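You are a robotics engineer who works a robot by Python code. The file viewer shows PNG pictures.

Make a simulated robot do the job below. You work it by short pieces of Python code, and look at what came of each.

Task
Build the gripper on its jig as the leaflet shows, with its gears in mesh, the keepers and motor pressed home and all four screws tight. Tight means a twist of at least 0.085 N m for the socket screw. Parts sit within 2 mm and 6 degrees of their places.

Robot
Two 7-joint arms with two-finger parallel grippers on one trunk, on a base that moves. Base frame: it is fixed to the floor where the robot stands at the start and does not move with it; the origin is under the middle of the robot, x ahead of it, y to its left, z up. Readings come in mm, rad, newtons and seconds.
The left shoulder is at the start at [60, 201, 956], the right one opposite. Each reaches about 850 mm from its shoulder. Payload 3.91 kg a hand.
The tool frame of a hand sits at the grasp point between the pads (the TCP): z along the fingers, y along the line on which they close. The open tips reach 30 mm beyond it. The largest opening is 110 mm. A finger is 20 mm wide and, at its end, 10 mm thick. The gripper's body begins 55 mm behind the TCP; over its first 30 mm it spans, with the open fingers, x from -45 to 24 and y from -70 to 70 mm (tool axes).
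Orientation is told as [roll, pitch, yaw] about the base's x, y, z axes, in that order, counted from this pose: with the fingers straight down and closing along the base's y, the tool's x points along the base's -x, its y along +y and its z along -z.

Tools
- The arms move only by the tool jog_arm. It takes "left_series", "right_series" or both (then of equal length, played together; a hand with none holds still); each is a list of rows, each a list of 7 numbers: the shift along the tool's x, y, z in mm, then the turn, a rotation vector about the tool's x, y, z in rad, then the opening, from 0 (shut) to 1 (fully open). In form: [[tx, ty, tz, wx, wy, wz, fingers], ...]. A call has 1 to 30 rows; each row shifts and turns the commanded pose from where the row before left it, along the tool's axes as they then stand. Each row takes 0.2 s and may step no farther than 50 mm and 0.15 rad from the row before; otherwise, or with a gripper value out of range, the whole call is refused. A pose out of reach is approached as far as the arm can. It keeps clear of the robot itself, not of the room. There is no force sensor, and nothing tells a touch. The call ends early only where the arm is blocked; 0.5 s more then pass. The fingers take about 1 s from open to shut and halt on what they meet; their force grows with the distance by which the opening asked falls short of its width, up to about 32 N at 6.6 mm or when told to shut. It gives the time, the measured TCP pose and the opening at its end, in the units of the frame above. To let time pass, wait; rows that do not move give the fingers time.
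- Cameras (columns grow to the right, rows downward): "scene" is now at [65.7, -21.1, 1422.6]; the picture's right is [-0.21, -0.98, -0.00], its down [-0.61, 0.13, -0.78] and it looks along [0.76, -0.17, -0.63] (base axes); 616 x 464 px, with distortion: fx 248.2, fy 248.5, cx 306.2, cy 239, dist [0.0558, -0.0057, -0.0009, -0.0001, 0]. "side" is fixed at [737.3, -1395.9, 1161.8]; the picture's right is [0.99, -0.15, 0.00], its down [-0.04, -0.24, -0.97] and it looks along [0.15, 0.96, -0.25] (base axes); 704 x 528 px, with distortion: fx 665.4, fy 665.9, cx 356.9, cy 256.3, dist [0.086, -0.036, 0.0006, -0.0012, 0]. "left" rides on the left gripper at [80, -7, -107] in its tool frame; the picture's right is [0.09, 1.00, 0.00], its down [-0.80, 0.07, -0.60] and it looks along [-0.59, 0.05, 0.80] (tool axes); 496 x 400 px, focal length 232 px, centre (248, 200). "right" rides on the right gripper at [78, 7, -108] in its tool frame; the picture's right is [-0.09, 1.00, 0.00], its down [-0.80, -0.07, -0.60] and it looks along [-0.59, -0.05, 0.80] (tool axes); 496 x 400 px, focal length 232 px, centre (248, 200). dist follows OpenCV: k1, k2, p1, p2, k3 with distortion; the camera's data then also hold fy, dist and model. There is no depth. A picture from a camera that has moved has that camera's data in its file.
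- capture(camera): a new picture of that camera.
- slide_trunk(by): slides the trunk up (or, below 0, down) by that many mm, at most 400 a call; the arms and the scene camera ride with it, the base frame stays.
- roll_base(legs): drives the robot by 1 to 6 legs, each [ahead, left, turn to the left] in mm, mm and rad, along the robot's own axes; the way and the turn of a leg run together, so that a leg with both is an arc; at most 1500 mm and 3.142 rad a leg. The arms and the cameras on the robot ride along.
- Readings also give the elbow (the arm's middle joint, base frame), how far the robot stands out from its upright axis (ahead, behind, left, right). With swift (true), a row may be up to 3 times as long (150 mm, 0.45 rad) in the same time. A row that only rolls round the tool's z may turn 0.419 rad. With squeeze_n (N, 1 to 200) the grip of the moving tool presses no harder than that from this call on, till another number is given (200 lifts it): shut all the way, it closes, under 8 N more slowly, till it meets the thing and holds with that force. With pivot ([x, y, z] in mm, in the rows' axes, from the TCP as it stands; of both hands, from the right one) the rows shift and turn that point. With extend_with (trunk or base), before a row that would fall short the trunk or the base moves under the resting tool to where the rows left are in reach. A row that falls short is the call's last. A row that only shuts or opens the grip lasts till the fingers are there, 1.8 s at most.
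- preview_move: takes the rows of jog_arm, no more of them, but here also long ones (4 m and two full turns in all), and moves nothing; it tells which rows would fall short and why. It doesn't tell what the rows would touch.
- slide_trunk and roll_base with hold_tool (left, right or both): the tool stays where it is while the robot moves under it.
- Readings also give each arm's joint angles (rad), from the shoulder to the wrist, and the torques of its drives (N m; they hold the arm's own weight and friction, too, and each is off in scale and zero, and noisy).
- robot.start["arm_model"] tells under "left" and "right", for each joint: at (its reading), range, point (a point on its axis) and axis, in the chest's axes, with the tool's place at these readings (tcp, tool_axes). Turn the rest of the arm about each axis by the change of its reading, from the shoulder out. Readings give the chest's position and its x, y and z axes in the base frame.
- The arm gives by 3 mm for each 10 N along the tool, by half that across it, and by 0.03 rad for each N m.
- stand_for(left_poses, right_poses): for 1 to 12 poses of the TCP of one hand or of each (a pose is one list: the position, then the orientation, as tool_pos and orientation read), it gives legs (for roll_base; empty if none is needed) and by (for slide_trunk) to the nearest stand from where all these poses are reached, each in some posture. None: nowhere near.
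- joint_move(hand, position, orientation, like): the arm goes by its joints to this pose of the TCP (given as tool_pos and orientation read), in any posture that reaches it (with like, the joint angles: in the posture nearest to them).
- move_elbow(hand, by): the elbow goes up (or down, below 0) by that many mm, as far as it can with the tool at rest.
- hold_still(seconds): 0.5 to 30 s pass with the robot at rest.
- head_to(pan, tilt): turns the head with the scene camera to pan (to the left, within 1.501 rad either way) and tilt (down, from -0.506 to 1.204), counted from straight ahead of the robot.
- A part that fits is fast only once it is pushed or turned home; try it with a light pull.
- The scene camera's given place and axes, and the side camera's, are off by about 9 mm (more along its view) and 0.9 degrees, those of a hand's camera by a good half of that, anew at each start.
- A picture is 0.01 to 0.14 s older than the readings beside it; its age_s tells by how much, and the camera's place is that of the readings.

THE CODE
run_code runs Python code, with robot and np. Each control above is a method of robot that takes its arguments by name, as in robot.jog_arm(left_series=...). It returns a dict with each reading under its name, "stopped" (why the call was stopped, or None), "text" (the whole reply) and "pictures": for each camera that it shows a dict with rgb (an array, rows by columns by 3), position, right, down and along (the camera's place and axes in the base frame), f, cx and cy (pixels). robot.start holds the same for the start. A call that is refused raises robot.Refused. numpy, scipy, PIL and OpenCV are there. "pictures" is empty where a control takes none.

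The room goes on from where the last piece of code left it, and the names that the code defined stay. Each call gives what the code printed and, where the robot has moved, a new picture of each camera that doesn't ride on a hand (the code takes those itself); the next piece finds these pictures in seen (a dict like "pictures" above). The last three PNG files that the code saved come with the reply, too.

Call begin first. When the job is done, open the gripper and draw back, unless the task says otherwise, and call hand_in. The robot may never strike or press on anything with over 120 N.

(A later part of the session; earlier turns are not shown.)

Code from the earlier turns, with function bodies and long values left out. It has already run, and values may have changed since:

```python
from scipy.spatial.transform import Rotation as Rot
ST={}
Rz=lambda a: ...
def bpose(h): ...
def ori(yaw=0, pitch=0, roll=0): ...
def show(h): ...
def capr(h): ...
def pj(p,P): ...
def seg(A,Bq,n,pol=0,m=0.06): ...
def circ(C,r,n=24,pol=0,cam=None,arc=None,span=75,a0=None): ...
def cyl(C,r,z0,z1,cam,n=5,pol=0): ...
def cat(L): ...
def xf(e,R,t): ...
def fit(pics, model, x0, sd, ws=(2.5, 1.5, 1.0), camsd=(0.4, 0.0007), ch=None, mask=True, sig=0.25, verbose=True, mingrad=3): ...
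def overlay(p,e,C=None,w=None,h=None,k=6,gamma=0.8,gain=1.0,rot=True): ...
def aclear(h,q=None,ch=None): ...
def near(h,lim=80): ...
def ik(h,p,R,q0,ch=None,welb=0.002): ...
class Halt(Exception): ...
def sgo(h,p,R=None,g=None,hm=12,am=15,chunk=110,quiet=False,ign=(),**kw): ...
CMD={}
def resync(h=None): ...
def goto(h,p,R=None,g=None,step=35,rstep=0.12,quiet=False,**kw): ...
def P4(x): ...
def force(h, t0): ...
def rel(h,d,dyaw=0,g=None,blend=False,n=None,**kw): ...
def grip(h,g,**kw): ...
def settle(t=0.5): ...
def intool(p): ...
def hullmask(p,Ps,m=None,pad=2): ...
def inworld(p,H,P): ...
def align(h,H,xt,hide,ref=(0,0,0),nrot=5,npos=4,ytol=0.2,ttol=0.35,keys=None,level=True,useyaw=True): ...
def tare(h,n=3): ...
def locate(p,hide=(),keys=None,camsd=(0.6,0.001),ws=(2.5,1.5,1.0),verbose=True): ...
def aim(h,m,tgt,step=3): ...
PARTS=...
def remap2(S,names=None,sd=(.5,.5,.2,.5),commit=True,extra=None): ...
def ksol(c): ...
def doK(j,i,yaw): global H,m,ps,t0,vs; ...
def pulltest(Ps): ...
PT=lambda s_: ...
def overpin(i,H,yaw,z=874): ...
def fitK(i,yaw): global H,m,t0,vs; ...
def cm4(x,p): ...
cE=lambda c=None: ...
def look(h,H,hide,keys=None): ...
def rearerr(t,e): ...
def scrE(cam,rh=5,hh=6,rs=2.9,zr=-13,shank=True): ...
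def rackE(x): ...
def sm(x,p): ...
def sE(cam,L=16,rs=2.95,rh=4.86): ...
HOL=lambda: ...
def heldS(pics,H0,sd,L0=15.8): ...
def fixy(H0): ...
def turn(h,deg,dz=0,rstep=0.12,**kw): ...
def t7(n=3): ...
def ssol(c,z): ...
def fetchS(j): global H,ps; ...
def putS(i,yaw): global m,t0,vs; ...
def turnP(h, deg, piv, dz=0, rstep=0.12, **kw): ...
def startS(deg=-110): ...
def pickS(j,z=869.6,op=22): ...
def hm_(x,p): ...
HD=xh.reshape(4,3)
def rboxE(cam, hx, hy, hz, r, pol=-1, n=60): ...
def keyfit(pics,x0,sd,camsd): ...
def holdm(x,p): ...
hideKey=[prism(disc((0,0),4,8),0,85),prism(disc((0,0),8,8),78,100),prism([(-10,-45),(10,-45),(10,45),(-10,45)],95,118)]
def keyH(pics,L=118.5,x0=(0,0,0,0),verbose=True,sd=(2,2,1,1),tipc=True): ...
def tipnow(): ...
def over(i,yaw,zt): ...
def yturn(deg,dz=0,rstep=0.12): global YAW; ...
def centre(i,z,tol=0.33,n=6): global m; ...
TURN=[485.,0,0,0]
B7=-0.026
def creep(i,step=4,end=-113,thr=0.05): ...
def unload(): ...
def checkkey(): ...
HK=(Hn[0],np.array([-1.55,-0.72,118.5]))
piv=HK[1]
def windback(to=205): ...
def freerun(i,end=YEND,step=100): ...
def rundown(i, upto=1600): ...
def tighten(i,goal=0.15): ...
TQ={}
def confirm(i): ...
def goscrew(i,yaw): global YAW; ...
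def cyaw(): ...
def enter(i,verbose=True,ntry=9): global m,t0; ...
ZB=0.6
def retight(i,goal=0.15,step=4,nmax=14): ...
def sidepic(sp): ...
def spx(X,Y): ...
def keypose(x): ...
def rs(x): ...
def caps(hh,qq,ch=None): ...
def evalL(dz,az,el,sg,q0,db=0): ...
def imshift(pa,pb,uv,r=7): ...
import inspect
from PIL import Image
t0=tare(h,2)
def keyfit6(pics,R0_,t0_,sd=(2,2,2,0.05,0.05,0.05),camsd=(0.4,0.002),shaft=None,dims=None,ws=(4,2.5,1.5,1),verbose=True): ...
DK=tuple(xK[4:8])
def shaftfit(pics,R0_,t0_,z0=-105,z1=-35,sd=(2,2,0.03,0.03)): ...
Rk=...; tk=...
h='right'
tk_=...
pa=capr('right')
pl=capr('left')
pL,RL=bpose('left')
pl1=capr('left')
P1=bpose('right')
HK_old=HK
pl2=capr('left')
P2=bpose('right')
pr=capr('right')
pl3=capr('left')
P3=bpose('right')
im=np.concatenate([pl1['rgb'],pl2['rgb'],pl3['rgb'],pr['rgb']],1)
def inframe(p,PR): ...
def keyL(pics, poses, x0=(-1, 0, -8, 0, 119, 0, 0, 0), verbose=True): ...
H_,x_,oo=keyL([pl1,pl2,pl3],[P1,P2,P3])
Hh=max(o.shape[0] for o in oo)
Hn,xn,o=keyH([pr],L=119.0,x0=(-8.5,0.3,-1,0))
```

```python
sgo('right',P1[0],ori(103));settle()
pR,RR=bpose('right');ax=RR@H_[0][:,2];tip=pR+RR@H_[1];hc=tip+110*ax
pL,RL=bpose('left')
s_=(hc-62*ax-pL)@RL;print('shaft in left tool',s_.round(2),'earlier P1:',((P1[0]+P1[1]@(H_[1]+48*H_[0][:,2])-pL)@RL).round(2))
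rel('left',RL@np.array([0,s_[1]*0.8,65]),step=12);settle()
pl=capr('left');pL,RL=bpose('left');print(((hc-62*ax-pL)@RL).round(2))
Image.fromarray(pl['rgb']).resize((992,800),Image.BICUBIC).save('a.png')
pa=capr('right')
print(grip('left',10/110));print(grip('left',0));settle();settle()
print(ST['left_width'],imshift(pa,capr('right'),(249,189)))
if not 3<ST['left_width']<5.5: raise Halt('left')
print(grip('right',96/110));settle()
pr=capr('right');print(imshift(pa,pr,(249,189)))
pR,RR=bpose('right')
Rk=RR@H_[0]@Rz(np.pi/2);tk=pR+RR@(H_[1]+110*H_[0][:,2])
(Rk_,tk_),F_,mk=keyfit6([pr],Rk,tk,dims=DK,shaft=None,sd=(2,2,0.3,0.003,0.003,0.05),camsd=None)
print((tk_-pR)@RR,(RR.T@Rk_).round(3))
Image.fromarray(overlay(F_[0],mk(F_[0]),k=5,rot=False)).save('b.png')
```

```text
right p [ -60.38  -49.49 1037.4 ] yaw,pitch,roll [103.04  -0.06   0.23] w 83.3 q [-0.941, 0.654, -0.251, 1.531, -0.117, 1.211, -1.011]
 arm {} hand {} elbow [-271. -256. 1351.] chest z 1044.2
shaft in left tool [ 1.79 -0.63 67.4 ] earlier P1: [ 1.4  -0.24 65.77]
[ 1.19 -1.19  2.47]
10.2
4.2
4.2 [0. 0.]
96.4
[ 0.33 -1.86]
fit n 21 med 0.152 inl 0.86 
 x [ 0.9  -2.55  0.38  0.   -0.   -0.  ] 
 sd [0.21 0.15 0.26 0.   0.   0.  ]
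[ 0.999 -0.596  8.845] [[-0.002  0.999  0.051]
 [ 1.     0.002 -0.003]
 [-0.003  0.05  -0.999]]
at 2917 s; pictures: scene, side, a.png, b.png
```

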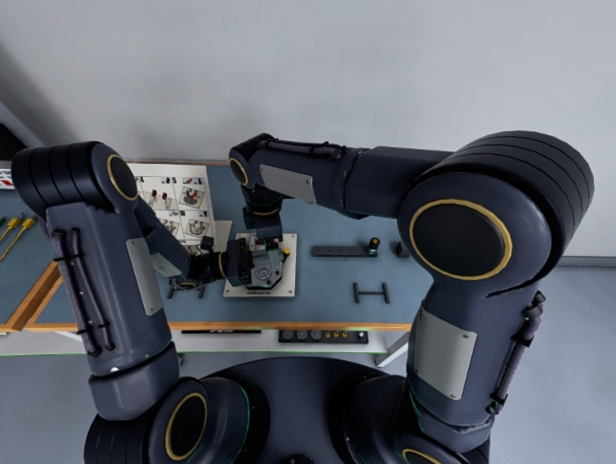

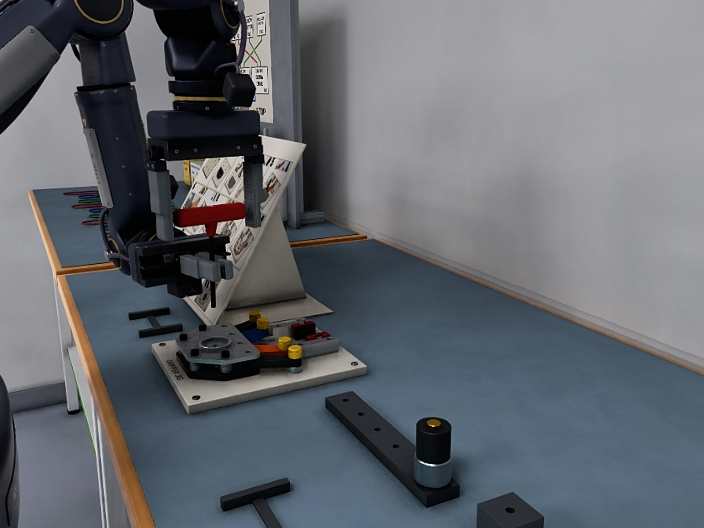

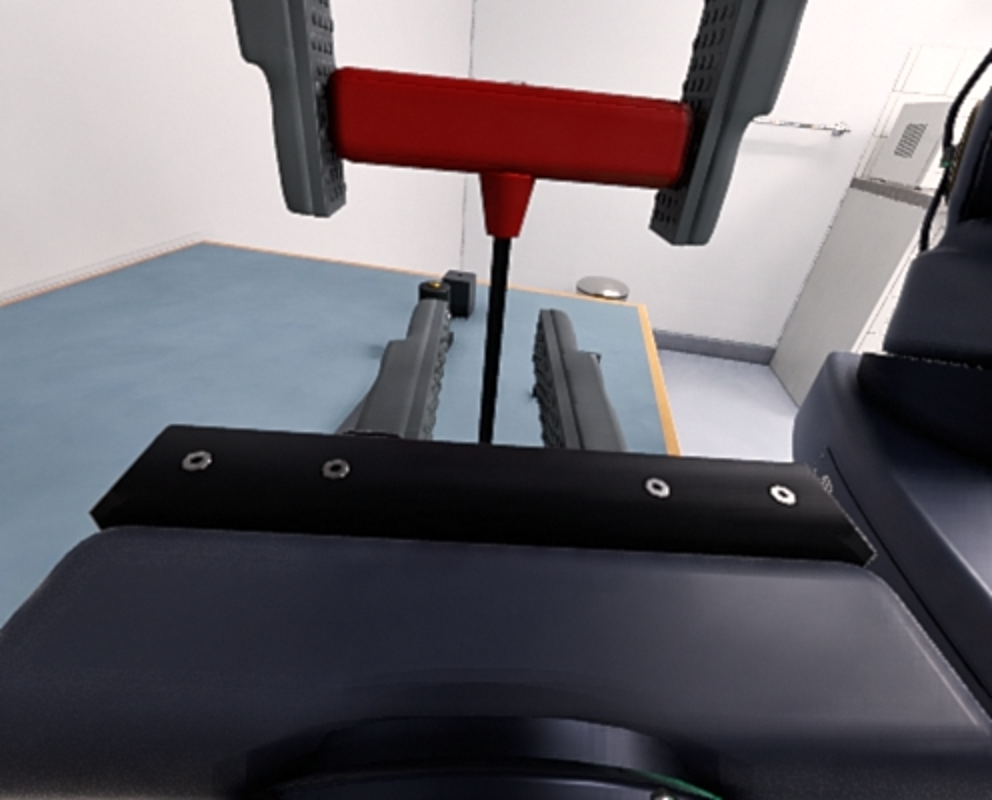

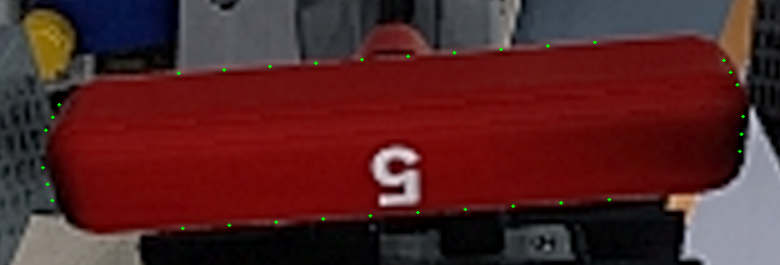

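```python
settle(1.0);pr_=capr('right');print('creep',imshift(pr,pr_,(249,187)))
th=0.078
pR,RR=bpose('right');Rn=CMD['right'][1]@Rot.from_rotvec([0,-th,0]).as_matrix()
Rk=RR@Rot.from_rotvec([0,-(th-0.051),0]).as_matrix()@RR.T@Rk_;tk=tk_
goto('right',tk-Rn@np.array([0,0,8.5]),Rn,step=5,rstep=0.04);settle()
for k in range(4):
    (Rk_,tk_),F_,mk=keyfit6([capr('right')],Rk,tk,dims=DK,shaft=None,sd=(2,2,0.3,0.003,0.003,0.03),camsd=None,verbose=False)
    pR,RR=bpose('right');o=(tk_-pR)@RR
    print(o.round(2))
    if abs(o[1])<0.5 and abs(o[0])<0.8: break
    rel('right',RR@np.array([o[0],o[1],0])*0.7);settle()
pa0=capr('right')
print(grip('right',0));settle();settle()
pa=capr('right');print(imshift(pa0,pa,(249,189)))
if not 80<ST['right_width']<85: raise Halt('width')
print(grip('left',30/110));settle()
pr=capr('right');print(ST['right_width'],imshift(pa,pr,(249,189)))
pL,RL=bpose('left')
rel('left',RL@np.array([0,0,-65]),step=12);settle()
resync('right')
LP=[];PP_=[]
for y_ in (103,20,190):
    sgo('right',(-61,-50,1037),ori(y_),quiet=True);settle();LP.append(capr('left'));PP_.append(bpose('right'))
sgo('right',(-61,-50,1037),ori(103),quiet=True)
H_,x_,oo=keyL(LP,PP_,x0=(-1,0,-1,0,119,0,-5.5,-2.4))
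Hh=max(o.shape[0] for o in oo)
Image.fromarray(np.concatenate([np.pad(o,((0,Hh-o.shape[0]),(0,4),(0,0))) for o in oo],1)).save('a.png')
print(H_[0].round(3))
```

```text
creep [0.07 0.06]
right p [ -59.94  -51.95 1036.6 ] yaw,pitch,roll [102.92   4.41  -0.34] w 96.4 q [-0.901, 0.618, -0.23, 1.567, -0.075, 1.154, -1.051]
[-0.98 -0.4   7.72]
[-1.01 -0.39  7.66]
[-0.32 -1.17  7.71]
[-0.55  2.22  9.34]
83.3
[-0.19  0.09]
30.2
83.3 [-0. -0.]
fit n 141 med 0.184 inl 0.83 
 x [ -0.34  -0.61   2.24  -0.12 119.08   1.11  -9.66  -4.32] 
 sd [0.2  0.31 0.18 0.27 0.3  0.25 1.05 0.68]
[[-1.     0.    -0.023]
 [ 0.     1.    -0.004]
 [ 0.023 -0.004 -1.   ]]
at 2947 s; pictures: scene, side, a.png
```

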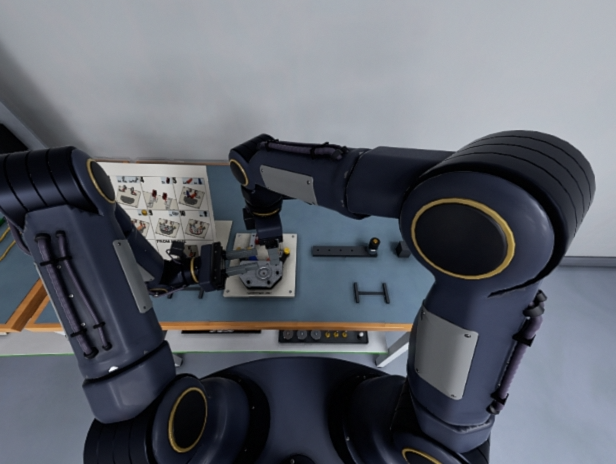

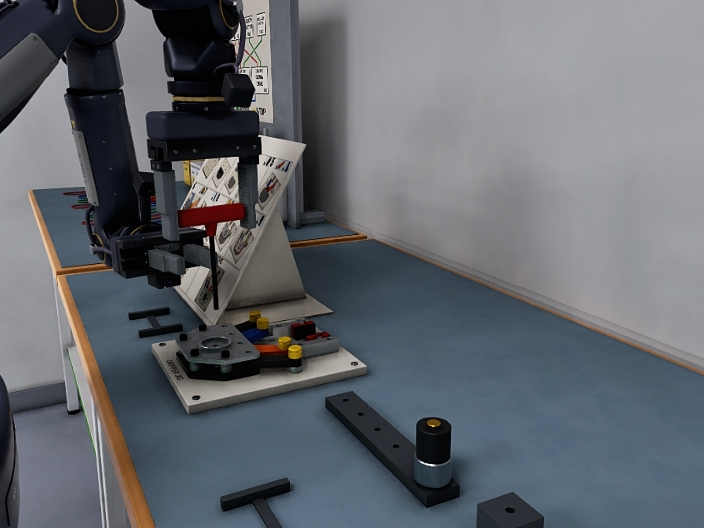

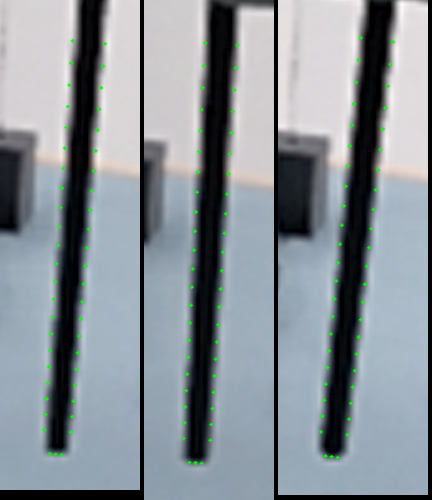

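```python
show('right');near('right')
pL,RL=bpose('left');resync('left')
sgo('left',pL+RL@np.array([0,0,-60])+[-25,0,30],RL,step=20)
q,e=ik('left',np.array([-150,200,1040.]),RL,np.array(ST['left_joint angles']),welb=0);print(q,e,aclear('left',q))
sgo('left',(-160,200,1050),RL)
sgo('right',(-60,-95,1000),ori(90));settle()
pr=capr('right')
Hn,xn,o=keyH([pr],L=118.6,x0=(2.2,-0.1,-0.4,-0.5));Image.fromarray(o).save('b.png')
print(Hn[0].round(3),Hn[1])
print(hideKey)
```

```text
right p [ -60.95  -50.24 1036.9 ] yaw,pitch,roll [102.69   0.23  -0.06] w 83.3 q [-0.934, 0.649, -0.237, 1.538, -0.124, 1.201, -1.002]
 arm {} hand {} elbow [-268. -255. 1355.] chest z 1045.4
left p [-111.67   80.27  987.4 ] yaw,pitch,roll [-80.48 -86.57 178.25] w 30.2 q [0.265, 0.646, -0.543, 2.119, 1.115, 1.772, 0.18]
 arm {} hand {'leafsup': 76.5} elbow [-198.  226. 1282.] chest z 1045.9
[ 0.722  0.448 -0.318  1.903  0.843  1.957  0.418] 1.0071493349004552e-06 {'leaflet': np.float64(181.2), 'leafsup': np.float64(142.9), 'wall': np.float64(614.5), 'panel': np.float64(421.4), 'key': np.float64(585.8), 'motor': np.float64(545.5), 'foot': np.float64(206.1)}
left p [-159.67  200.05 1051.1 ] yaw,pitch,roll [-81.46 -86.63 177.39] w 30.2 q [0.707, 0.407, -0.36, 1.923, 0.822, 1.984, 0.414]
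 arm {} hand {} elbow [-291.  270. 1307.] chest z 1045.3
right p [ -60.31  -94.23 1000.8 ] yaw,pitch,roll [90.26  0.11  0.06] w 83.3 q [-0.922, 0.614, -0.337, 1.7, -0.101, 1.061, -0.885]
 arm {} hand {} elbow [-273. -270. 1358.] chest z 1045.2
fit n 50 med 0.185 inl 0.76 
 x [ 1.89  0.3  -0.83 -0.34] 
 sd [0.12 0.08 0.96 0.17]
[[-1.     0.    -0.025]
 [ 0.     1.    -0.006]
 [ 0.025 -0.006 -1.   ]] [  1.893   0.299 118.6  ]
[array([[ 4.   ,  0.   ,  0.   ],
       [ 4.   ,  0.   , 85.   ],
       [ 2.828,  2.828,  0.   ],
       [ 2.828,  2.828, 85.   ],
       [ 0.   ,  4.   ,  0.   ],
       [ 0.   ,  4.   , 85.   ],
       [-2.828,  2.828,  0.   ],
       [-2.828,  2.828, 85.   ],
       [-4.   ,  0.   ,  0.   ],
       [-4.   ,  0.   , 85.   ],
       [-2.828, -2.828,  0.   ],
       [-2.828, -2.828, 85.   ],
       [-0.   , -4.   ,  0.   ],
       [-0.   , -4.   , 85.   ],
       [ 2.828, -2.828,  0.   ],
       [ 2.828, -2.828, 85.   ]]), array([[  8.   ,   0.   ,  78.   ],
       [  8.   ,   0.   , 100.   ],
       [  5.657,   5.657,  78.   ],
       [  5.657,   5.657, 100.   ],
       [  0.   ,   8.   ,  78.   ],
       [  0.   ,   8.   , 100.   ],
       [ -5.657,   5.657,  78.   ],
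       [ -5.657,   5.657, 100.   ],
       [ -8.   ,   0.   ,  78.   ],
       [ -8.   ,   0.   , 100.   ],
       [ -5.657,  -5.657,  78.   ],
       [ -5.657,  -5.657, 100.   ],
       [ -0.   ,  -8.   ,  78.   ],
       [ -0.   ,  -8.   , 100.   ],
       [  5.657,  -5.657,  78.   ],
       [  5.657,  -5.657, 100.   ]]), array([[-10., -45.,  95.],
       [-10., -45., 118.],
       [ 10., -45.,  95.],
       [ 10., -45., 118.],
       [ 10.,  45.,  95.],
       [ 10.,  45., 118.],
       [-10.,  45.,  95.],
       [-10.,  45., 118.]])]
at 2951 s; pictures: scene, side, b.png
```

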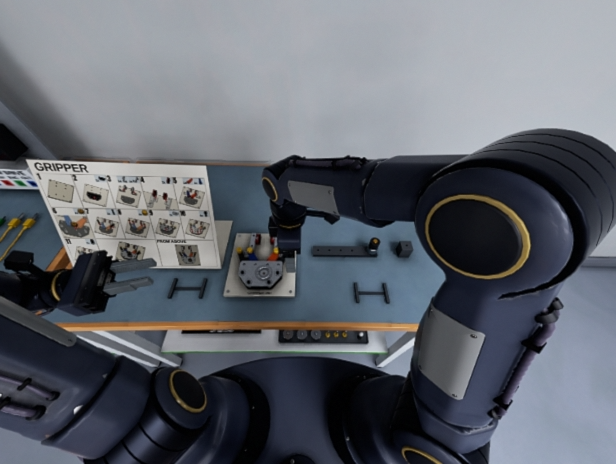

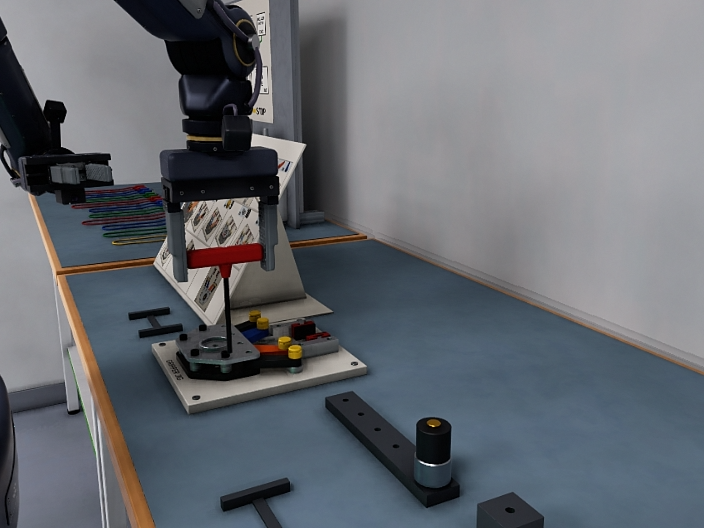

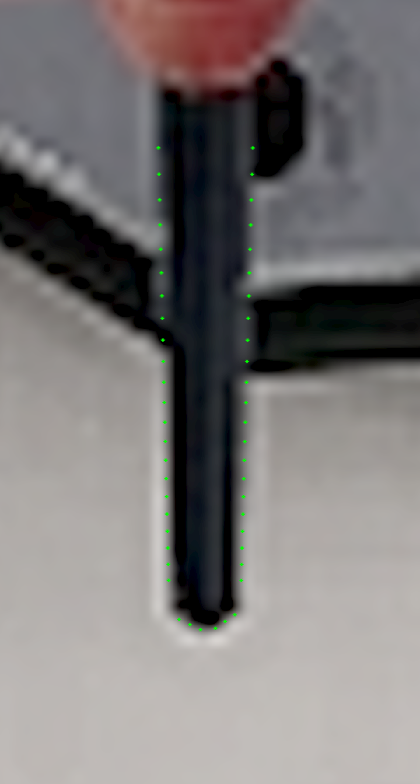

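```python
HK=(Hn[0],np.array([2.0,0.15,118.6]));piv=HK[1].copy()
S=[]
for P_,y_ in [((-30,60,1005),90),((-40,-40,1005),90),((30,0,1005),0),((-50,0,1005),0),((-75,10,1005),150)]:
    sgo('right',P_,ori(y_),quiet=True);settle();S.append(capr('right'))
sgo('right',(-60,-50,1005),ori(100))
Gf,gm,xx=remap2(S,commit=False)
oo=[overlay(f,gm(xx,f),C=(-10,0,850),w=240,h=200,k=4,gamma=0.7) for f in Gf[:4]]
Image.fromarray(np.concatenate([np.concatenate(oo[:2],1),np.concatenate(oo[2:4],1)],0)).save('a.png')
```

```text
right p [ -59.91  -49.96 1004.3 ] yaw,pitch,roll [99.94  0.17  0.  ] w 83.3 q [-0.922, 0.689, -0.248, 1.588, -0.115, 1.11, -0.963]
 arm {} hand {} elbow [-259. -250. 1348.] chest z 1045.2
fR [ 47.27 -38.27 850.39   0.51] change [ 0.12 -0.62  0.12  1.23]
fL [ 47.02  38.26 850.41  -0.39] change [ 0.28  0.57  0.17 -1.28]
aO [-24.87 -17.78 850.61 -24.03] change [ 0.4  -0.5   0.14 -0.85]
aB [-24.75  17.29 850.29  24.62] change [0.44 0.31 0.07 0.52]
lR [-24.89 -49.84 850.39 -24.06] change [ 0.13 -0.05  0.16 -0.66]
lL [-25.55  49.69 850.27  24.19] change [ 0.23 -0.2   0.05  0.74]
cov [-24.78  -0.26 858.56   0.16] change [ 0.52  0.25  0.09 -0.31]
[[-0.09 -0.05  0.76  0.51  0.07 -0.12]
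 [-0.54 -0.17  0.38 -2.19  0.54 -0.95]
 [ 0.1  -0.12  1.04  0.4  -1.15  0.52]
 [ 0.32 -0.09  0.25  0.79 -0.16 -0.4 ]
 [-1.29 -0.65  0.49 -0.67  0.93 -0.77]]
at 2970 s; pictures: scene, side, a.png
```

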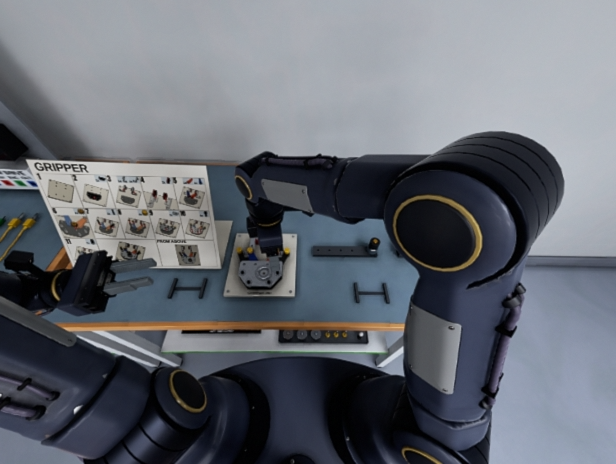

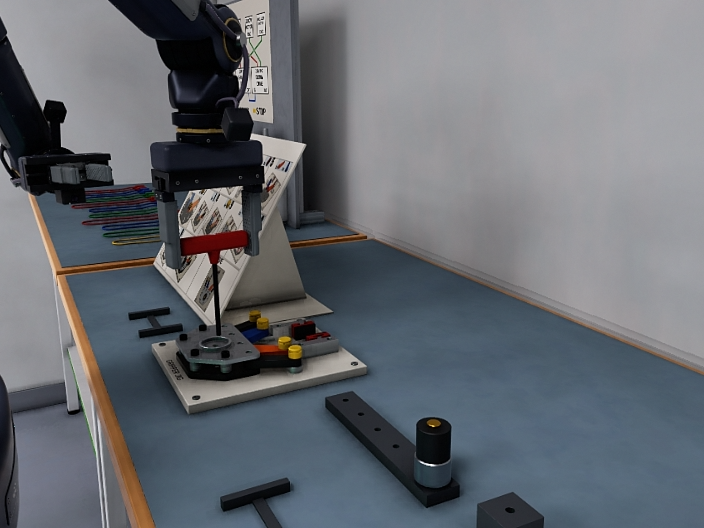

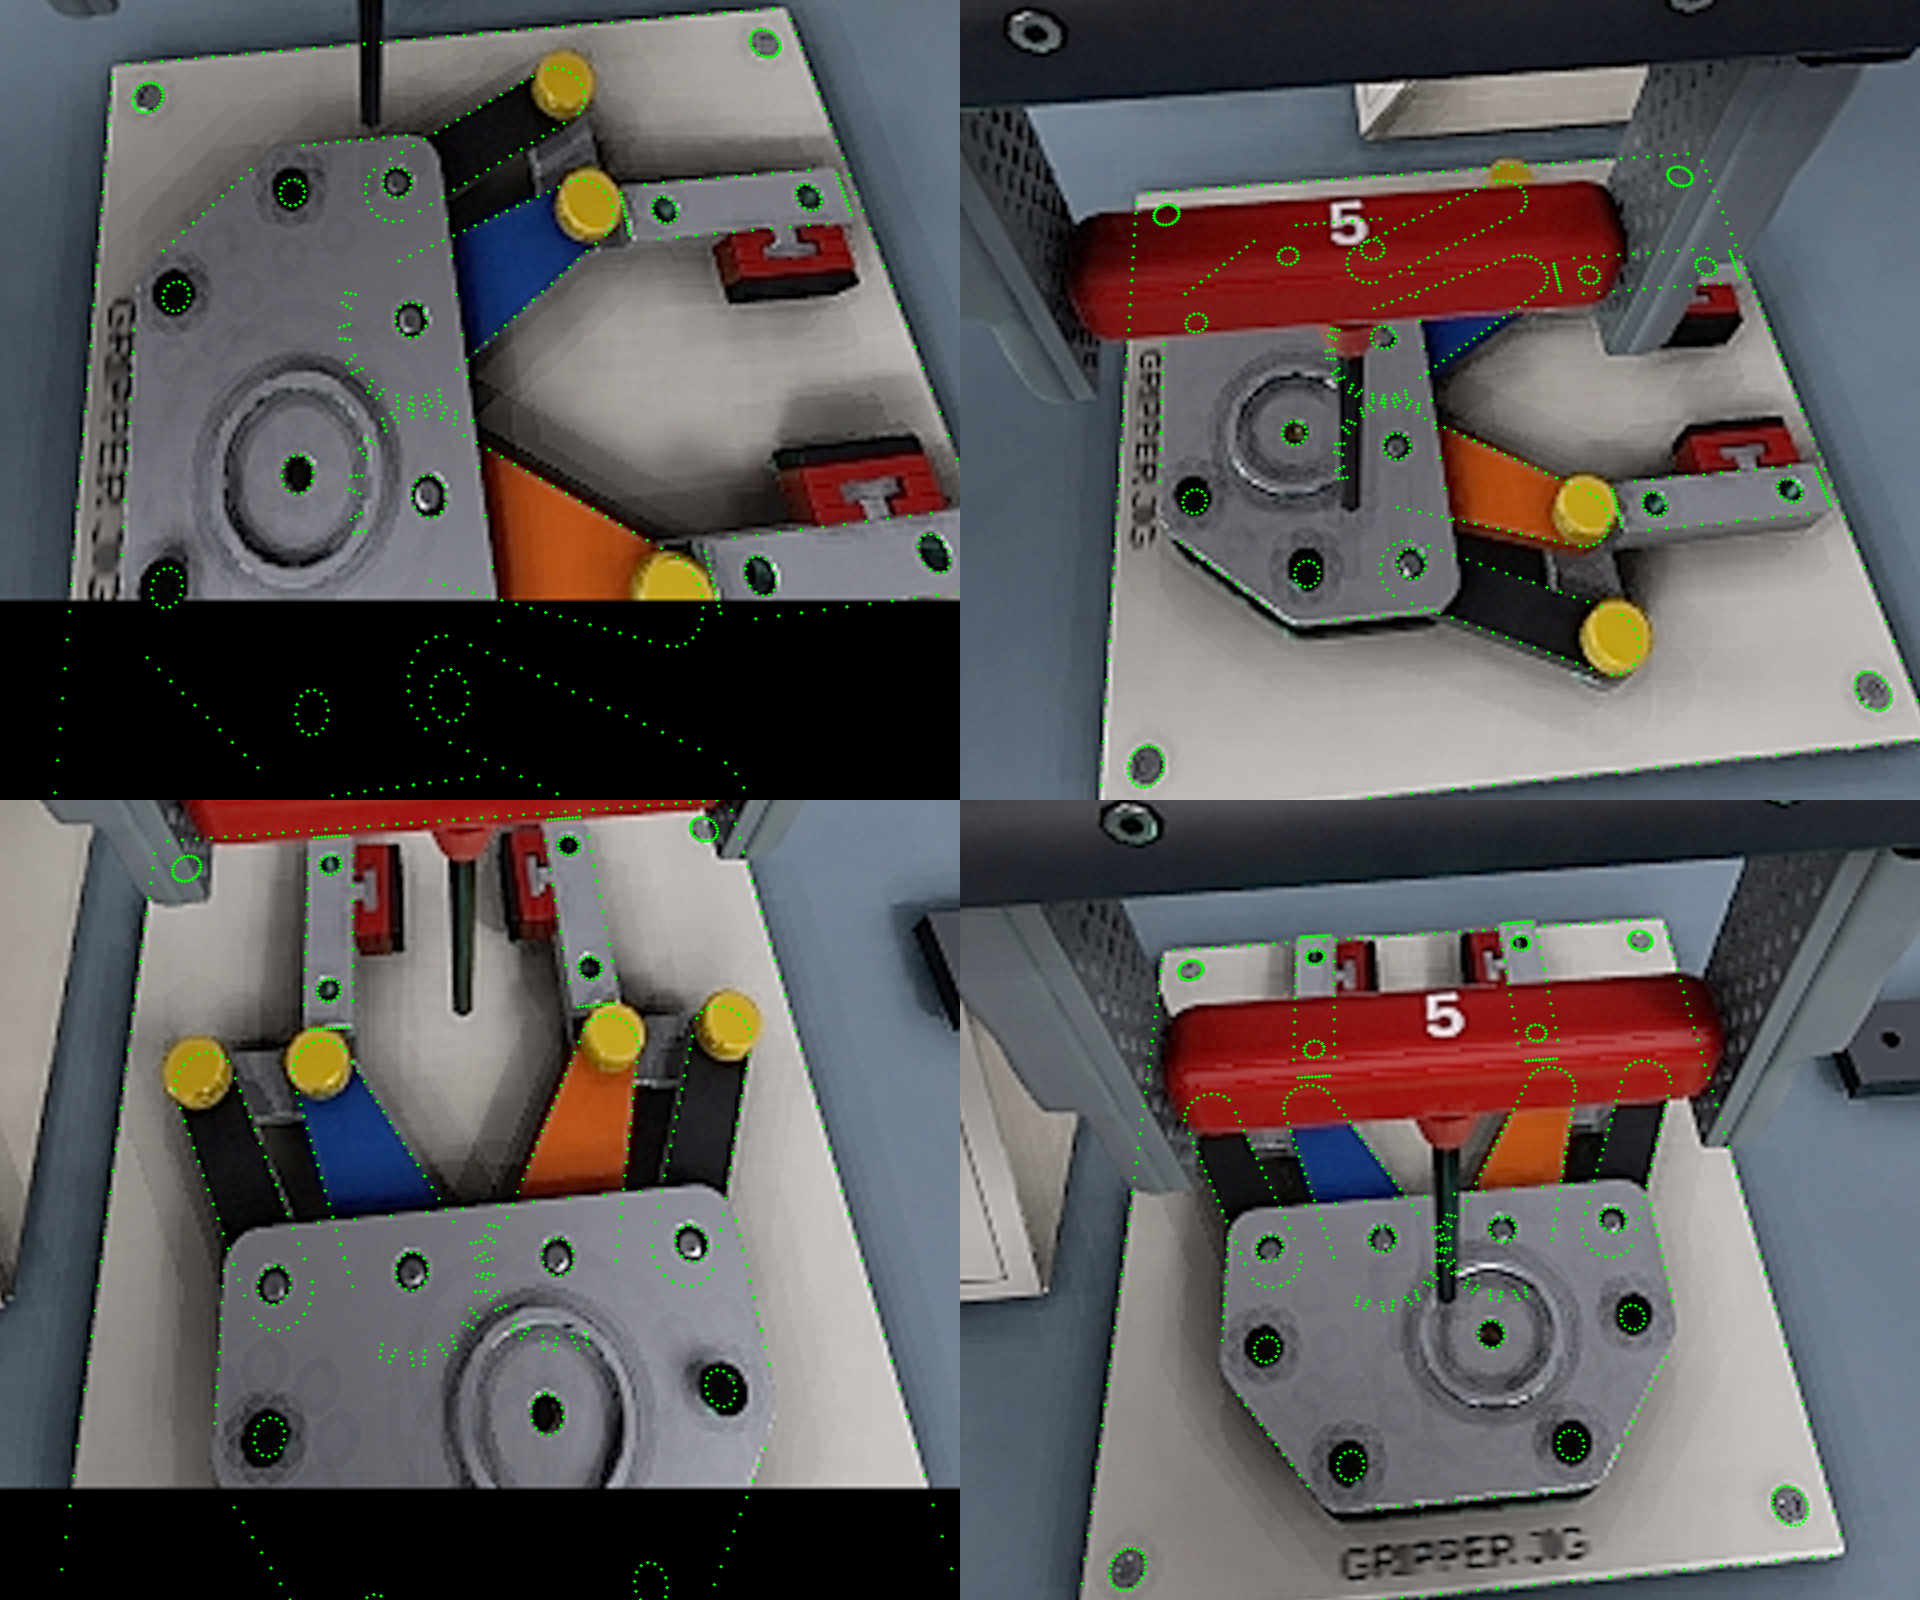

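```python
old=PARTS['cov'][0][:4].copy()
Gf,gm,xx=remap2(S,commit=True)
new=PARTS['cov'][0][:4].copy()
Ro,to=P4(old);Rn_,tn=P4(new)
HD_old=HD.copy()
HD[:,:2]=(((HD_old-to)@Ro)@Rn_.T+tn)[:,:2]
print(HD_old.round(2),HD.round(2),TQ,TURN)
def sidepic(n=2):
    L=[robot.capture(camera='side')['pictures']['side']['rgb'].astype(np.float32) for i in range(n)]
    return {'rgb':np.mean(L,0)}
sref=sidepic(3)
Image.fromarray(sref['rgb'][300:420,140:380].astype(np.uint8)).resize((1440,720),Image.BICUBIC).save('a.png')
SP=[(186,353),(226,357),(226,372),(295,352),(184,338)]
def sidechk():
    s=sidepic(1);return np.array([imshift(sref,s,u,6) for u in SP])
print(sidechk())
```

```text
fR [ 47.27 -38.27 850.39   0.51] change [ 0.12 -0.62  0.12  1.23]
fL [ 47.02  38.26 850.41  -0.39] change [ 0.28  0.57  0.17 -1.28]
aO [-24.87 -17.78 850.61 -24.03] change [ 0.4  -0.5   0.14 -0.85]
aB [-24.75  17.29 850.29  24.62] change [0.44 0.31 0.07 0.52]
lR [-24.89 -49.84 850.39 -24.06] change [ 0.13 -0.05  0.16 -0.66]
lL [-25.55  49.69 850.27  24.19] change [ 0.23 -0.2   0.05  0.74]
cov [-24.78  -0.26 858.56   0.16] change [ 0.52  0.25  0.09 -0.31]
[[-0.09 -0.05  0.76  0.51  0.07 -0.12]
 [-0.54 -0.17  0.38 -2.19  0.54 -0.95]
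 [ 0.1  -0.12  1.04  0.4  -1.15  0.52]
 [ 0.32 -0.09  0.25  0.79 -0.16 -0.4 ]
 [-1.29 -0.65  0.49 -0.67  0.93 -0.77]]
[[-53.13 -50.23 864.45]
 [-83.29 -28.37 864.4 ]
 [-83.23  27.79 864.46]
 [-53.28  49.81 864.4 ]] [[-52.88 -49.83 864.45]
 [-82.92 -27.81 864.4 ]
 [-82.56  28.35 864.46]
 [-52.49  50.21 864.4 ]] {2: 0.15166666666666667, 3: 0.16, 1: 0.07666666666666666} [np.float64(1771.9966961937057), np.float64(1820.0), np.float64(1720.0), np.float64(1837.2727272727273)]
[[-0.01 -0.02]
 [-0.    0.01]
 [ 0.02 -0.  ]
 [-0.01  0.  ]
 [-0.   -0.  ]]
at 2970 s; pictures: a.png
```

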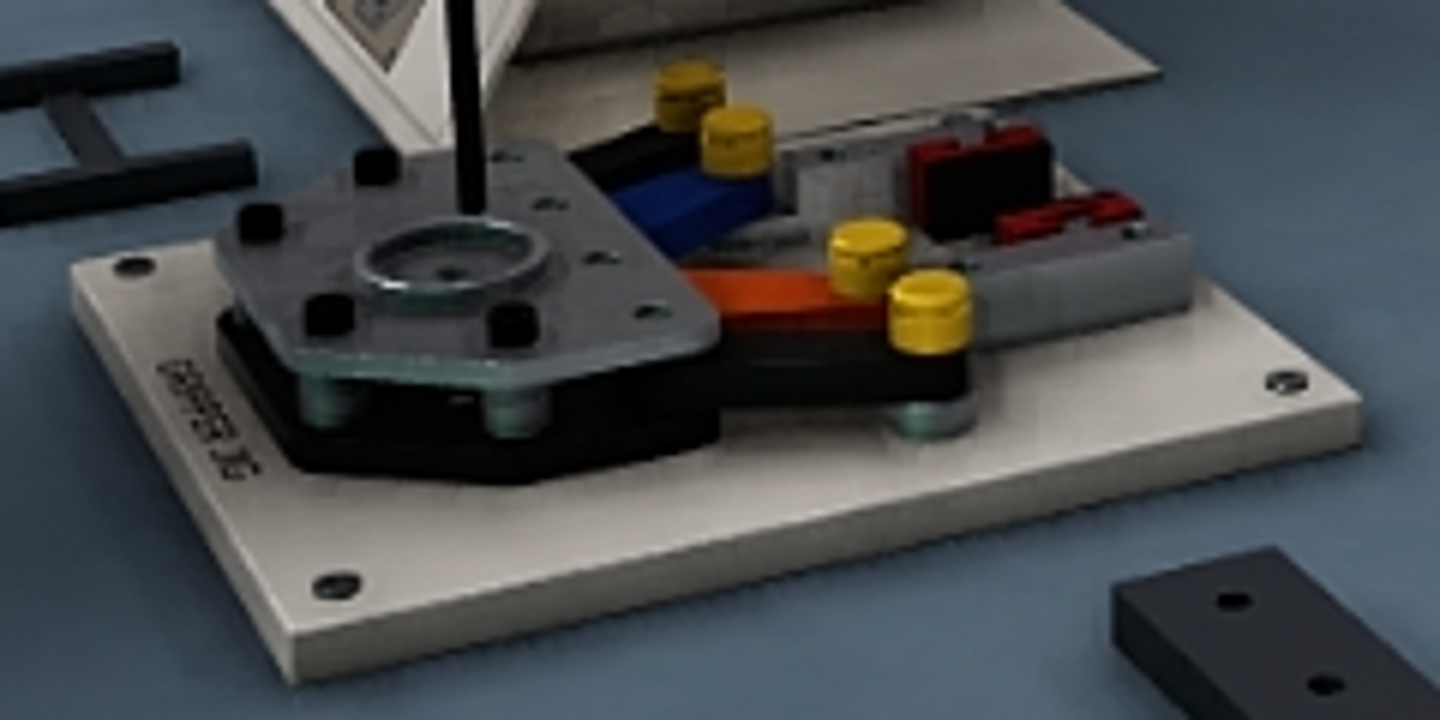

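```python
SP=[(191,377),(177,341),(228,379),(295,352),(258,356)]
def headE(x,cam):
    c=cam-np.array(x[:3])
    L=[circ([0,0,-0.4],x[3],11,1,c,'far',75),cyl([0,0],x[3],-5.3,-1,c,3,1),circ([0,0,-5.9],x[3],11,1,c,'near',75)]
    return xf(cat(L),np.eye(3),np.array(x[:3]))
for i in range(4):
    pics=[]
    for f in Gf:
        uv=pj(f,HD[i]);m_=hullmask(f,[inworld(f,HK,P) for P in hideKey])
        if 10<uv[0]<486 and 10<uv[1]<200: pics.append(f)
    x,_,_=fit(pics,lambda x,p:headE(x,p['position']),[*HD[i],4.9],(1,1,0.1,0.2),camsd=(0.1,0.0003),ws=(1.5,1,1),verbose=False)
    print(i,len(pics),x.round(2),(x[:3]-HD[i]).round(2))
YAW=100.;YAW=cyaw();print(YAW)
def goscrew2(i,yaw):
    global YAW
    resync(h);YAW=cyaw()
    Pt,Rt=over(i,yaw,884);sgo(h,Pt,Rt,quiet=True);YAW=yaw;YAW=cyaw()
    aim(h,CMD[h][1]@HK[1],[*HD[i,:2],HD[i,2]+5]);near(h)
    q,m_,d=align(h,HK,[*HD[i,:2],HD[i,2]+3.5,yaw],hideKey,useyaw=False,ttol=0.45,npos=1);YAW=cyaw()
    return q
print(bpose(h)[0][2]-118.6)
q=goscrew2(1,120)
show(h);print(sidechk())
Image.fromarray(overlay(q,headE([*HD[1],4.9],q['position']),C=HD[1],w=50,h=60,k=12,gamma=0.6)).save('a.png')
```

```text
0 4 [-52.75 -50.07 864.49   4.8 ] [ 0.13 -0.24  0.04]
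1 3 [-82.81 -28.05 864.46   4.84] [ 0.11 -0.24  0.06]
2 4 [-82.91  27.91 864.5    4.83] [-0.36 -0.44  0.04]
3 5 [-52.98  49.94 864.43   4.84] [-0.49 -0.27  0.03]
100.0011755174904
885.6999999999999
 arm {} hand {} elbow [-255. -245. 1349.] chest z 1045.2
 off [ 0.22  0.6  -2.29] yaw 0 tilt [0.23 0.04] n 422
 mean off [-0.41  0.3   0.27] scatter [0.41 0.3  0.27] last [-0.82  0.6   0.53] yaw [120.01   0.23   0.05]
right p [-81.46 -29.02 986.5 ] yaw,pitch,roll [120.11   1.26  -0.29] w 83.3 q [-0.911, 0.714, -0.162, 1.635, -0.141, 1.04, -1.225]
[[ 0.02  0.01]
 [ 0.03  0.  ]
 [ 0.02  0.  ]
 [ 0.07  0.02]
 [-0.01  0.01]]
at 2974 s; pictures: scene, side, a.png
```

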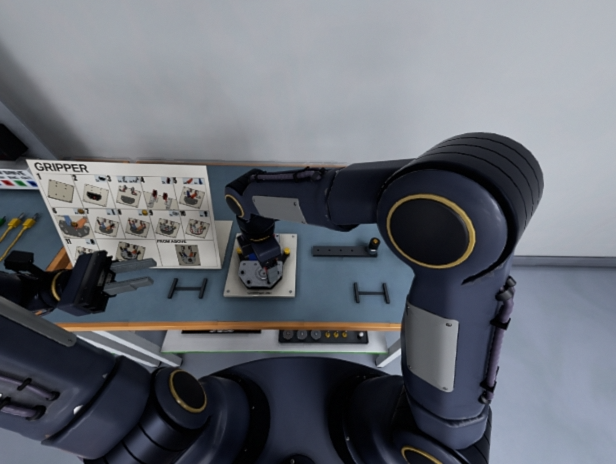

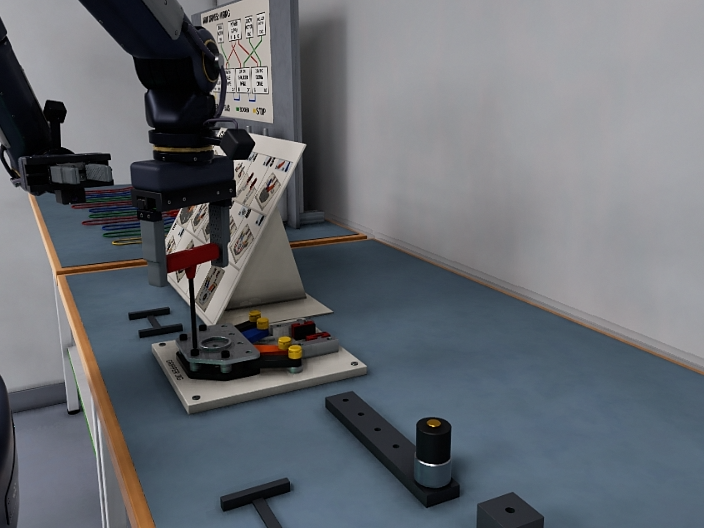

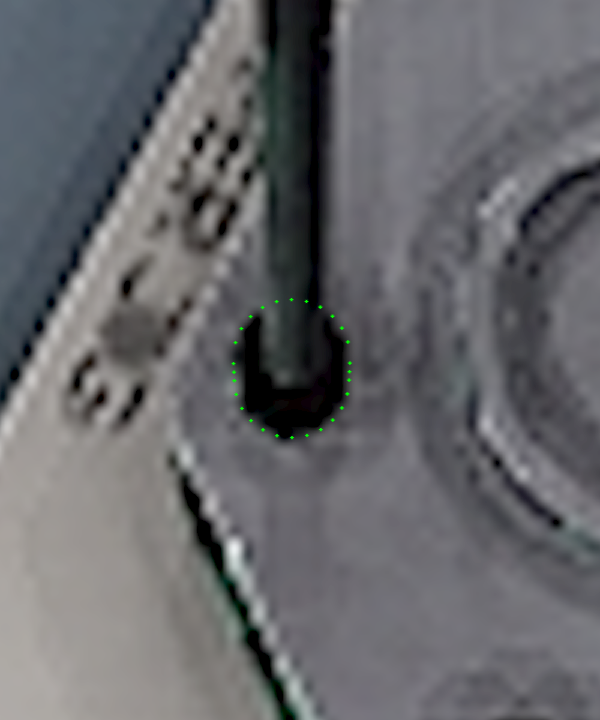

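```python
HD[0,:2]=(-52.75,-50.07);HD[1,:2]=(-82.82,-28.05);HD[2,:2]=(-82.9,27.9);HD[3,:2]=(-53.0,49.9)
B7n=t7(6);print('free t7',B7n)
z=enter(1)
print(z,YAW,t7(3),sidechk().round(2).tolist())
```

```text
free t7 -0.023333333333333334
   tap yaw 120 tip [-82.82 -27.93 863.63] f [ 0.  -0.2  2.9] tilt [0.28 0.07]
   tap yaw 107 tip [-82.78 -27.88 863.5 ] f [0.2 0.7 3.8] tilt [0.2  0.08]
   tap yaw 94 tip [-82.71 -27.94 863.49] f [-0.4  0.3  3.1] tilt [ 0.18 -0.06]
   tap yaw 81 tip [-82.63 -28.12 861.02] f [-0.8  0.1  4.8] tilt [0.38 0.1 ]
861.016873856339 81.14151006860887 -0.03 [[0.03, -0.01], [0.02, -0.01], [0.1, -0.02], [0.07, 0.01], [-0.0, 0.03]]
at 3002 s; pictures: scene, side
```

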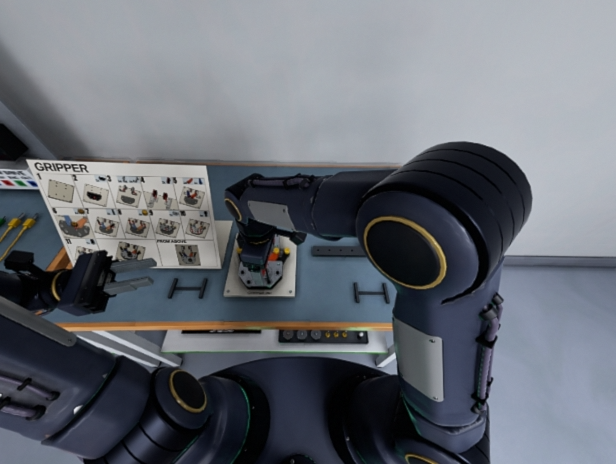

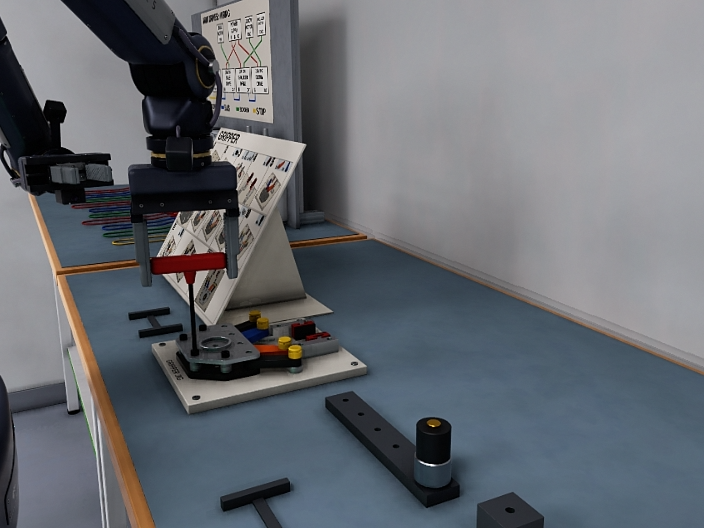

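```python
B7=-0.025
def tsteps(goal=0.14,step=3,nmax=12):
    for k in range(nmax):
        yturn(-step);tq=t7(2)-B7
        if tq>goal-0.04: tq=(2*tq+4*(t7(4)-B7))/6
        t,e,q=tipnow()
        print('  yaw',round(YAW),'meas',round(e[0],1),'tq',round(tq,3),'tip',t.round(2),'f',force(h,t0).round(1),'side',np.abs(sidechk()).max())
        if tq>goal: return True
    return False
tsteps(nmax=8)
```

```text
yaw 78 meas 77.9 tq -0.005 tip [-82.58 -28.03 861.02] f [-1.9  0.2  5.2] side 0.08
  yaw 75 meas 74.8 tq 0.005 tip [-82.57 -28.   860.92] f [-1.5 -0.8  5.4] side 0.09
  yaw 72 meas 72.0 tq -0.015 tip [-82.53 -28.02 860.87] f [-2.3  0.6  5.3] side 0.08
  yaw 69 meas 69.1 tq -0.005 tip [-82.5  -28.02 860.91] f [-2.3  0.2  5.8] side 0.08
  yaw 66 meas 66.1 tq -0.01 tip [-82.4  -28.02 860.84] f [-2.   0.6  5.9] side 0.12
  yaw 63 meas 63.2 tq 0.01 tip [-82.32 -28.04 860.83] f [-1.2  0.9  5.4] side 0.05
  yaw 60 meas 60.2 tq 0.01 tip [-82.3  -28.05 860.58] f [-1.3  0.9  5.3] side 0.09
  yaw 57 meas 57.2 tq -0.005 tip [-82.24 -28.   860.78] f [-1.2  0.7  5.1] side 0.06
at 3014 s; pictures: scene, side
```

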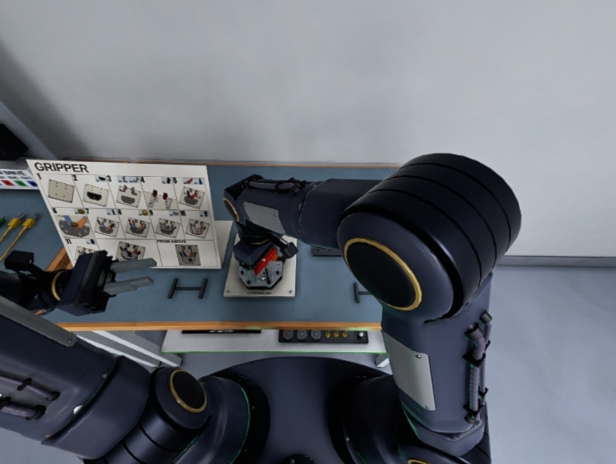

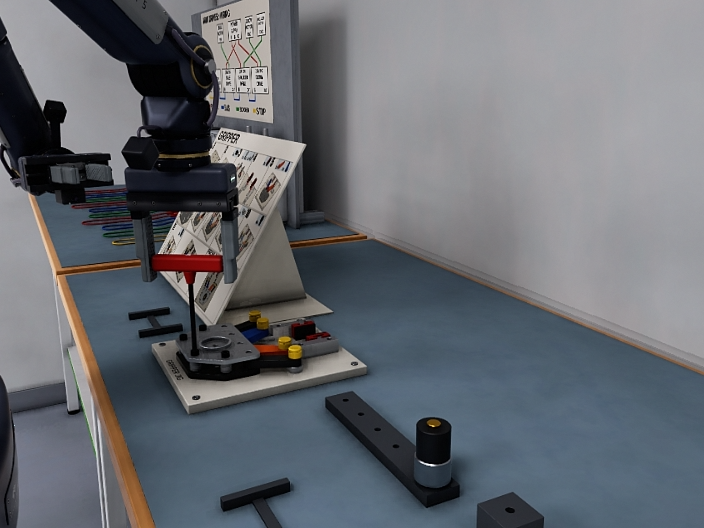

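```python
TT=24
while YAW>-25:
    yturn(-10,dz=-10/360);TT+=10;tq=t7(2)-B7
    t,e,q=tipnow()
    print('  yaw',round(YAW),'meas',round(e[0],1),'turned',TT,'tq',round(tq,3),'tip',t.round(2),'f',force(h,t0).round(1),'side',np.abs(sidechk()).max(),'q7',ST['right_joint angles'][6])
    if tq>0.04: break
near(h)
```

```text
yaw 47 meas 46.9 turned 34 tq 0.005 tip [-81.68 -28.07 860.48] f [-2.2  0.7  5. ] side 0.11 q7 -0.112
  yaw 37 meas 36.8 turned 44 tq 0.01 tip [-82.62 -28.16 861.21] f [-2.6  1.   5.3] side 0.09 q7 0.04
  yaw 27 meas 27.0 turned 54 tq -0.015 tip [-82.8  -28.15 860.87] f [-2.   0.6  5.2] side 0.08 q7 0.171
  yaw 17 meas 17.0 turned 64 tq 0.0 tip [-82.8  -28.18 860.98] f [-1.6  2.2  4.8] side 0.11 q7 0.319
  yaw 7 meas 6.9 turned 74 tq -0.03 tip [-82.81 -28.17 861.02] f [-1.1  2.3  1.8] side 0.11 q7 0.469
  yaw -3 meas -2.9 turned 84 tq -0.03 tip [-82.87 -28.24 860.91] f [-1.3  2.4  1.5] side 0.12 q7 0.618
  yaw -13 meas -12.9 turned 94 tq -0.03 tip [-82.81 -28.35 860.67] f [-1.3  2.8  1.1] side 0.13 q7 0.749
  yaw -23 meas -23.0 turned 104 tq 0.025 tip [-82.97 -28.45 860.8 ] f [-1.6  3.   0.7] side 0.12 q7 0.901
  yaw -33 meas -32.8 turned 114 tq 0.01 tip [-82.92 -28.48 860.85] f [-1.3  3.1  0.6] side 0.12 q7 1.044
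 arm {} hand {} elbow [-336. -144. 1331.] chest z 1045.1
at 3030 s; pictures: scene, side
```

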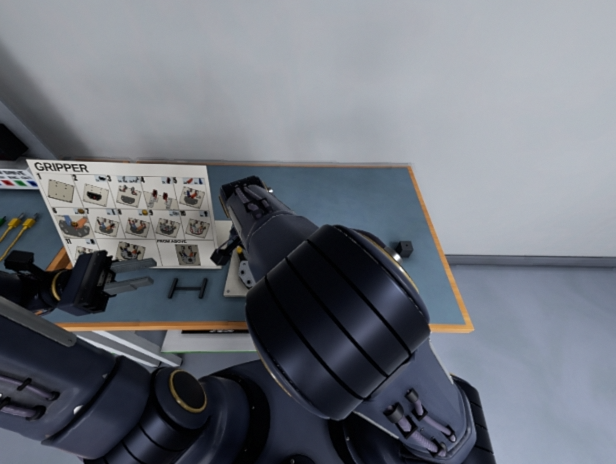

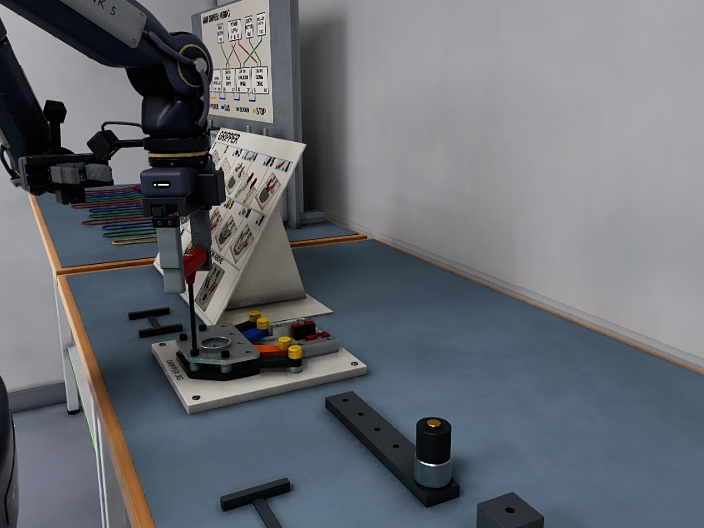

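```python
def release(back=1.5):
    if back: yturn(back)
    t_=tare(h,1);pk=capr(h);L=[]
    for dz in (1.5,1.5,1.5,1.5,3):
        rel(h,[0,0,dz],step=1.5);settle();s=np.abs(sidechk()).max();f_=force(h,t_);ks=imshift(pk,capr(h),(249,189))
        L.append((float(s),round(float(f_[2]),1),float(np.abs(ks).max())))
        if s>0.35 or f_[2]<-8 or np.abs(ks).max()>0.3:
            print(L);raise Halt('key does not come free')
    t,e,q=tipnow();print('  free',L,'tip',t.round(2))
release()
yturn(180+1.5,rstep=0.25);print(YAW)
ZB=0.3
z=enter(1);print(z,YAW)
```

```text
free [(0.14, -3.4, 0.0), (0.3, -3.4, 0.0), (0.28, -2.5, 0.01), (0.27, -2.9, 0.0), (0.27, -2.2, 0.0)] tip [-83.23 -28.31 868.68]
150.14151006860885
   tap yaw 150 tip [-83.12 -27.84 860.81] f [0.3 0.2 2.4] tilt [-0.14 -0.  ]
860.809274622208 150.14151006860885
at 3051 s; pictures: scene, side
```

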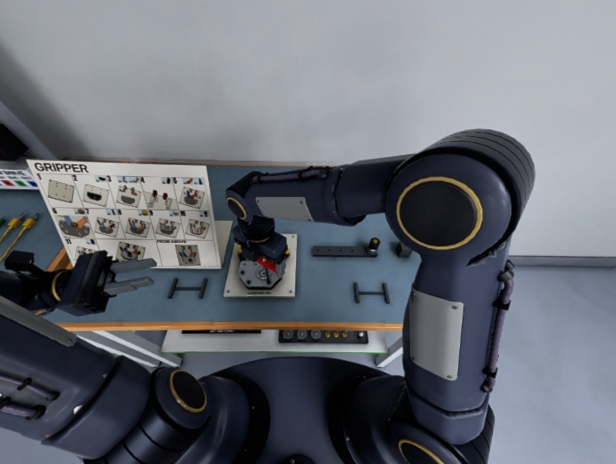

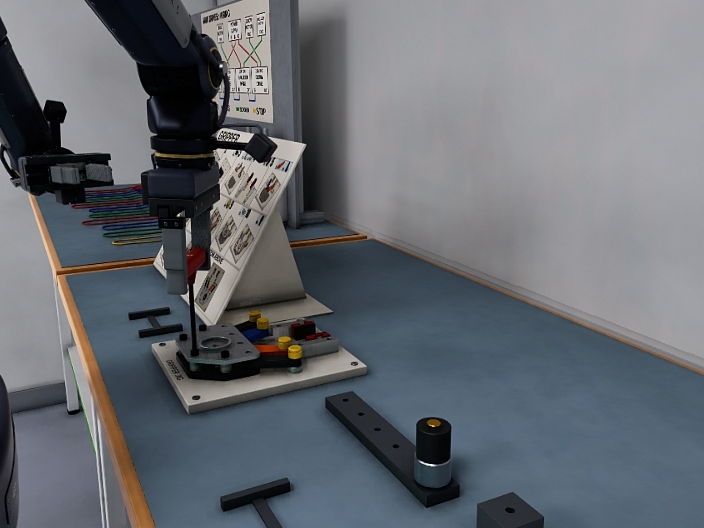

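```python
print(sidechk().tolist())
while YAW>10:
    yturn(-10,dz=-10/360);TT+=10;tq=t7(2)-B7
    t,e,q=tipnow()
    print('  yaw',round(YAW),'meas',round(e[0],1),'turned',TT,'tq',round(tq,3),'tip',t.round(2),'f',force(h,t0).round(1),'side',np.abs(sidechk()).max(),'q7',ST['right_joint angles'][6])
    if tq>0.07: break
print(sidechk().tolist())
```

```text
[[-0.11, 0.03], [-0.09, 0.02], [-0.14, 0.04], [-0.06, 0.05], [-0.2, 0.02]]
  yaw 140 meas 139.9 turned 124 tq 0.05 tip [-83.09 -27.77 860.7 ] f [0.3 0.5 3. ] side 0.19 q7 -1.515
  yaw 130 meas 129.9 turned 134 tq 0.045 tip [-83.06 -27.81 860.97] f [0.2 3.5 2.7] side 0.33 q7 -1.377
  yaw 120 meas 120.1 turned 144 tq 0.095 tip [-82.96 -27.78 861.1 ] f [0.1 3.3 2.9] side 0.29 q7 -1.229
[[-0.16, 0.05], [0.1, -0.02], [0.32, 0.16], [-0.03, 0.02], [-0.14, 0.19]]
at 3057 s; pictures: scene, side
```

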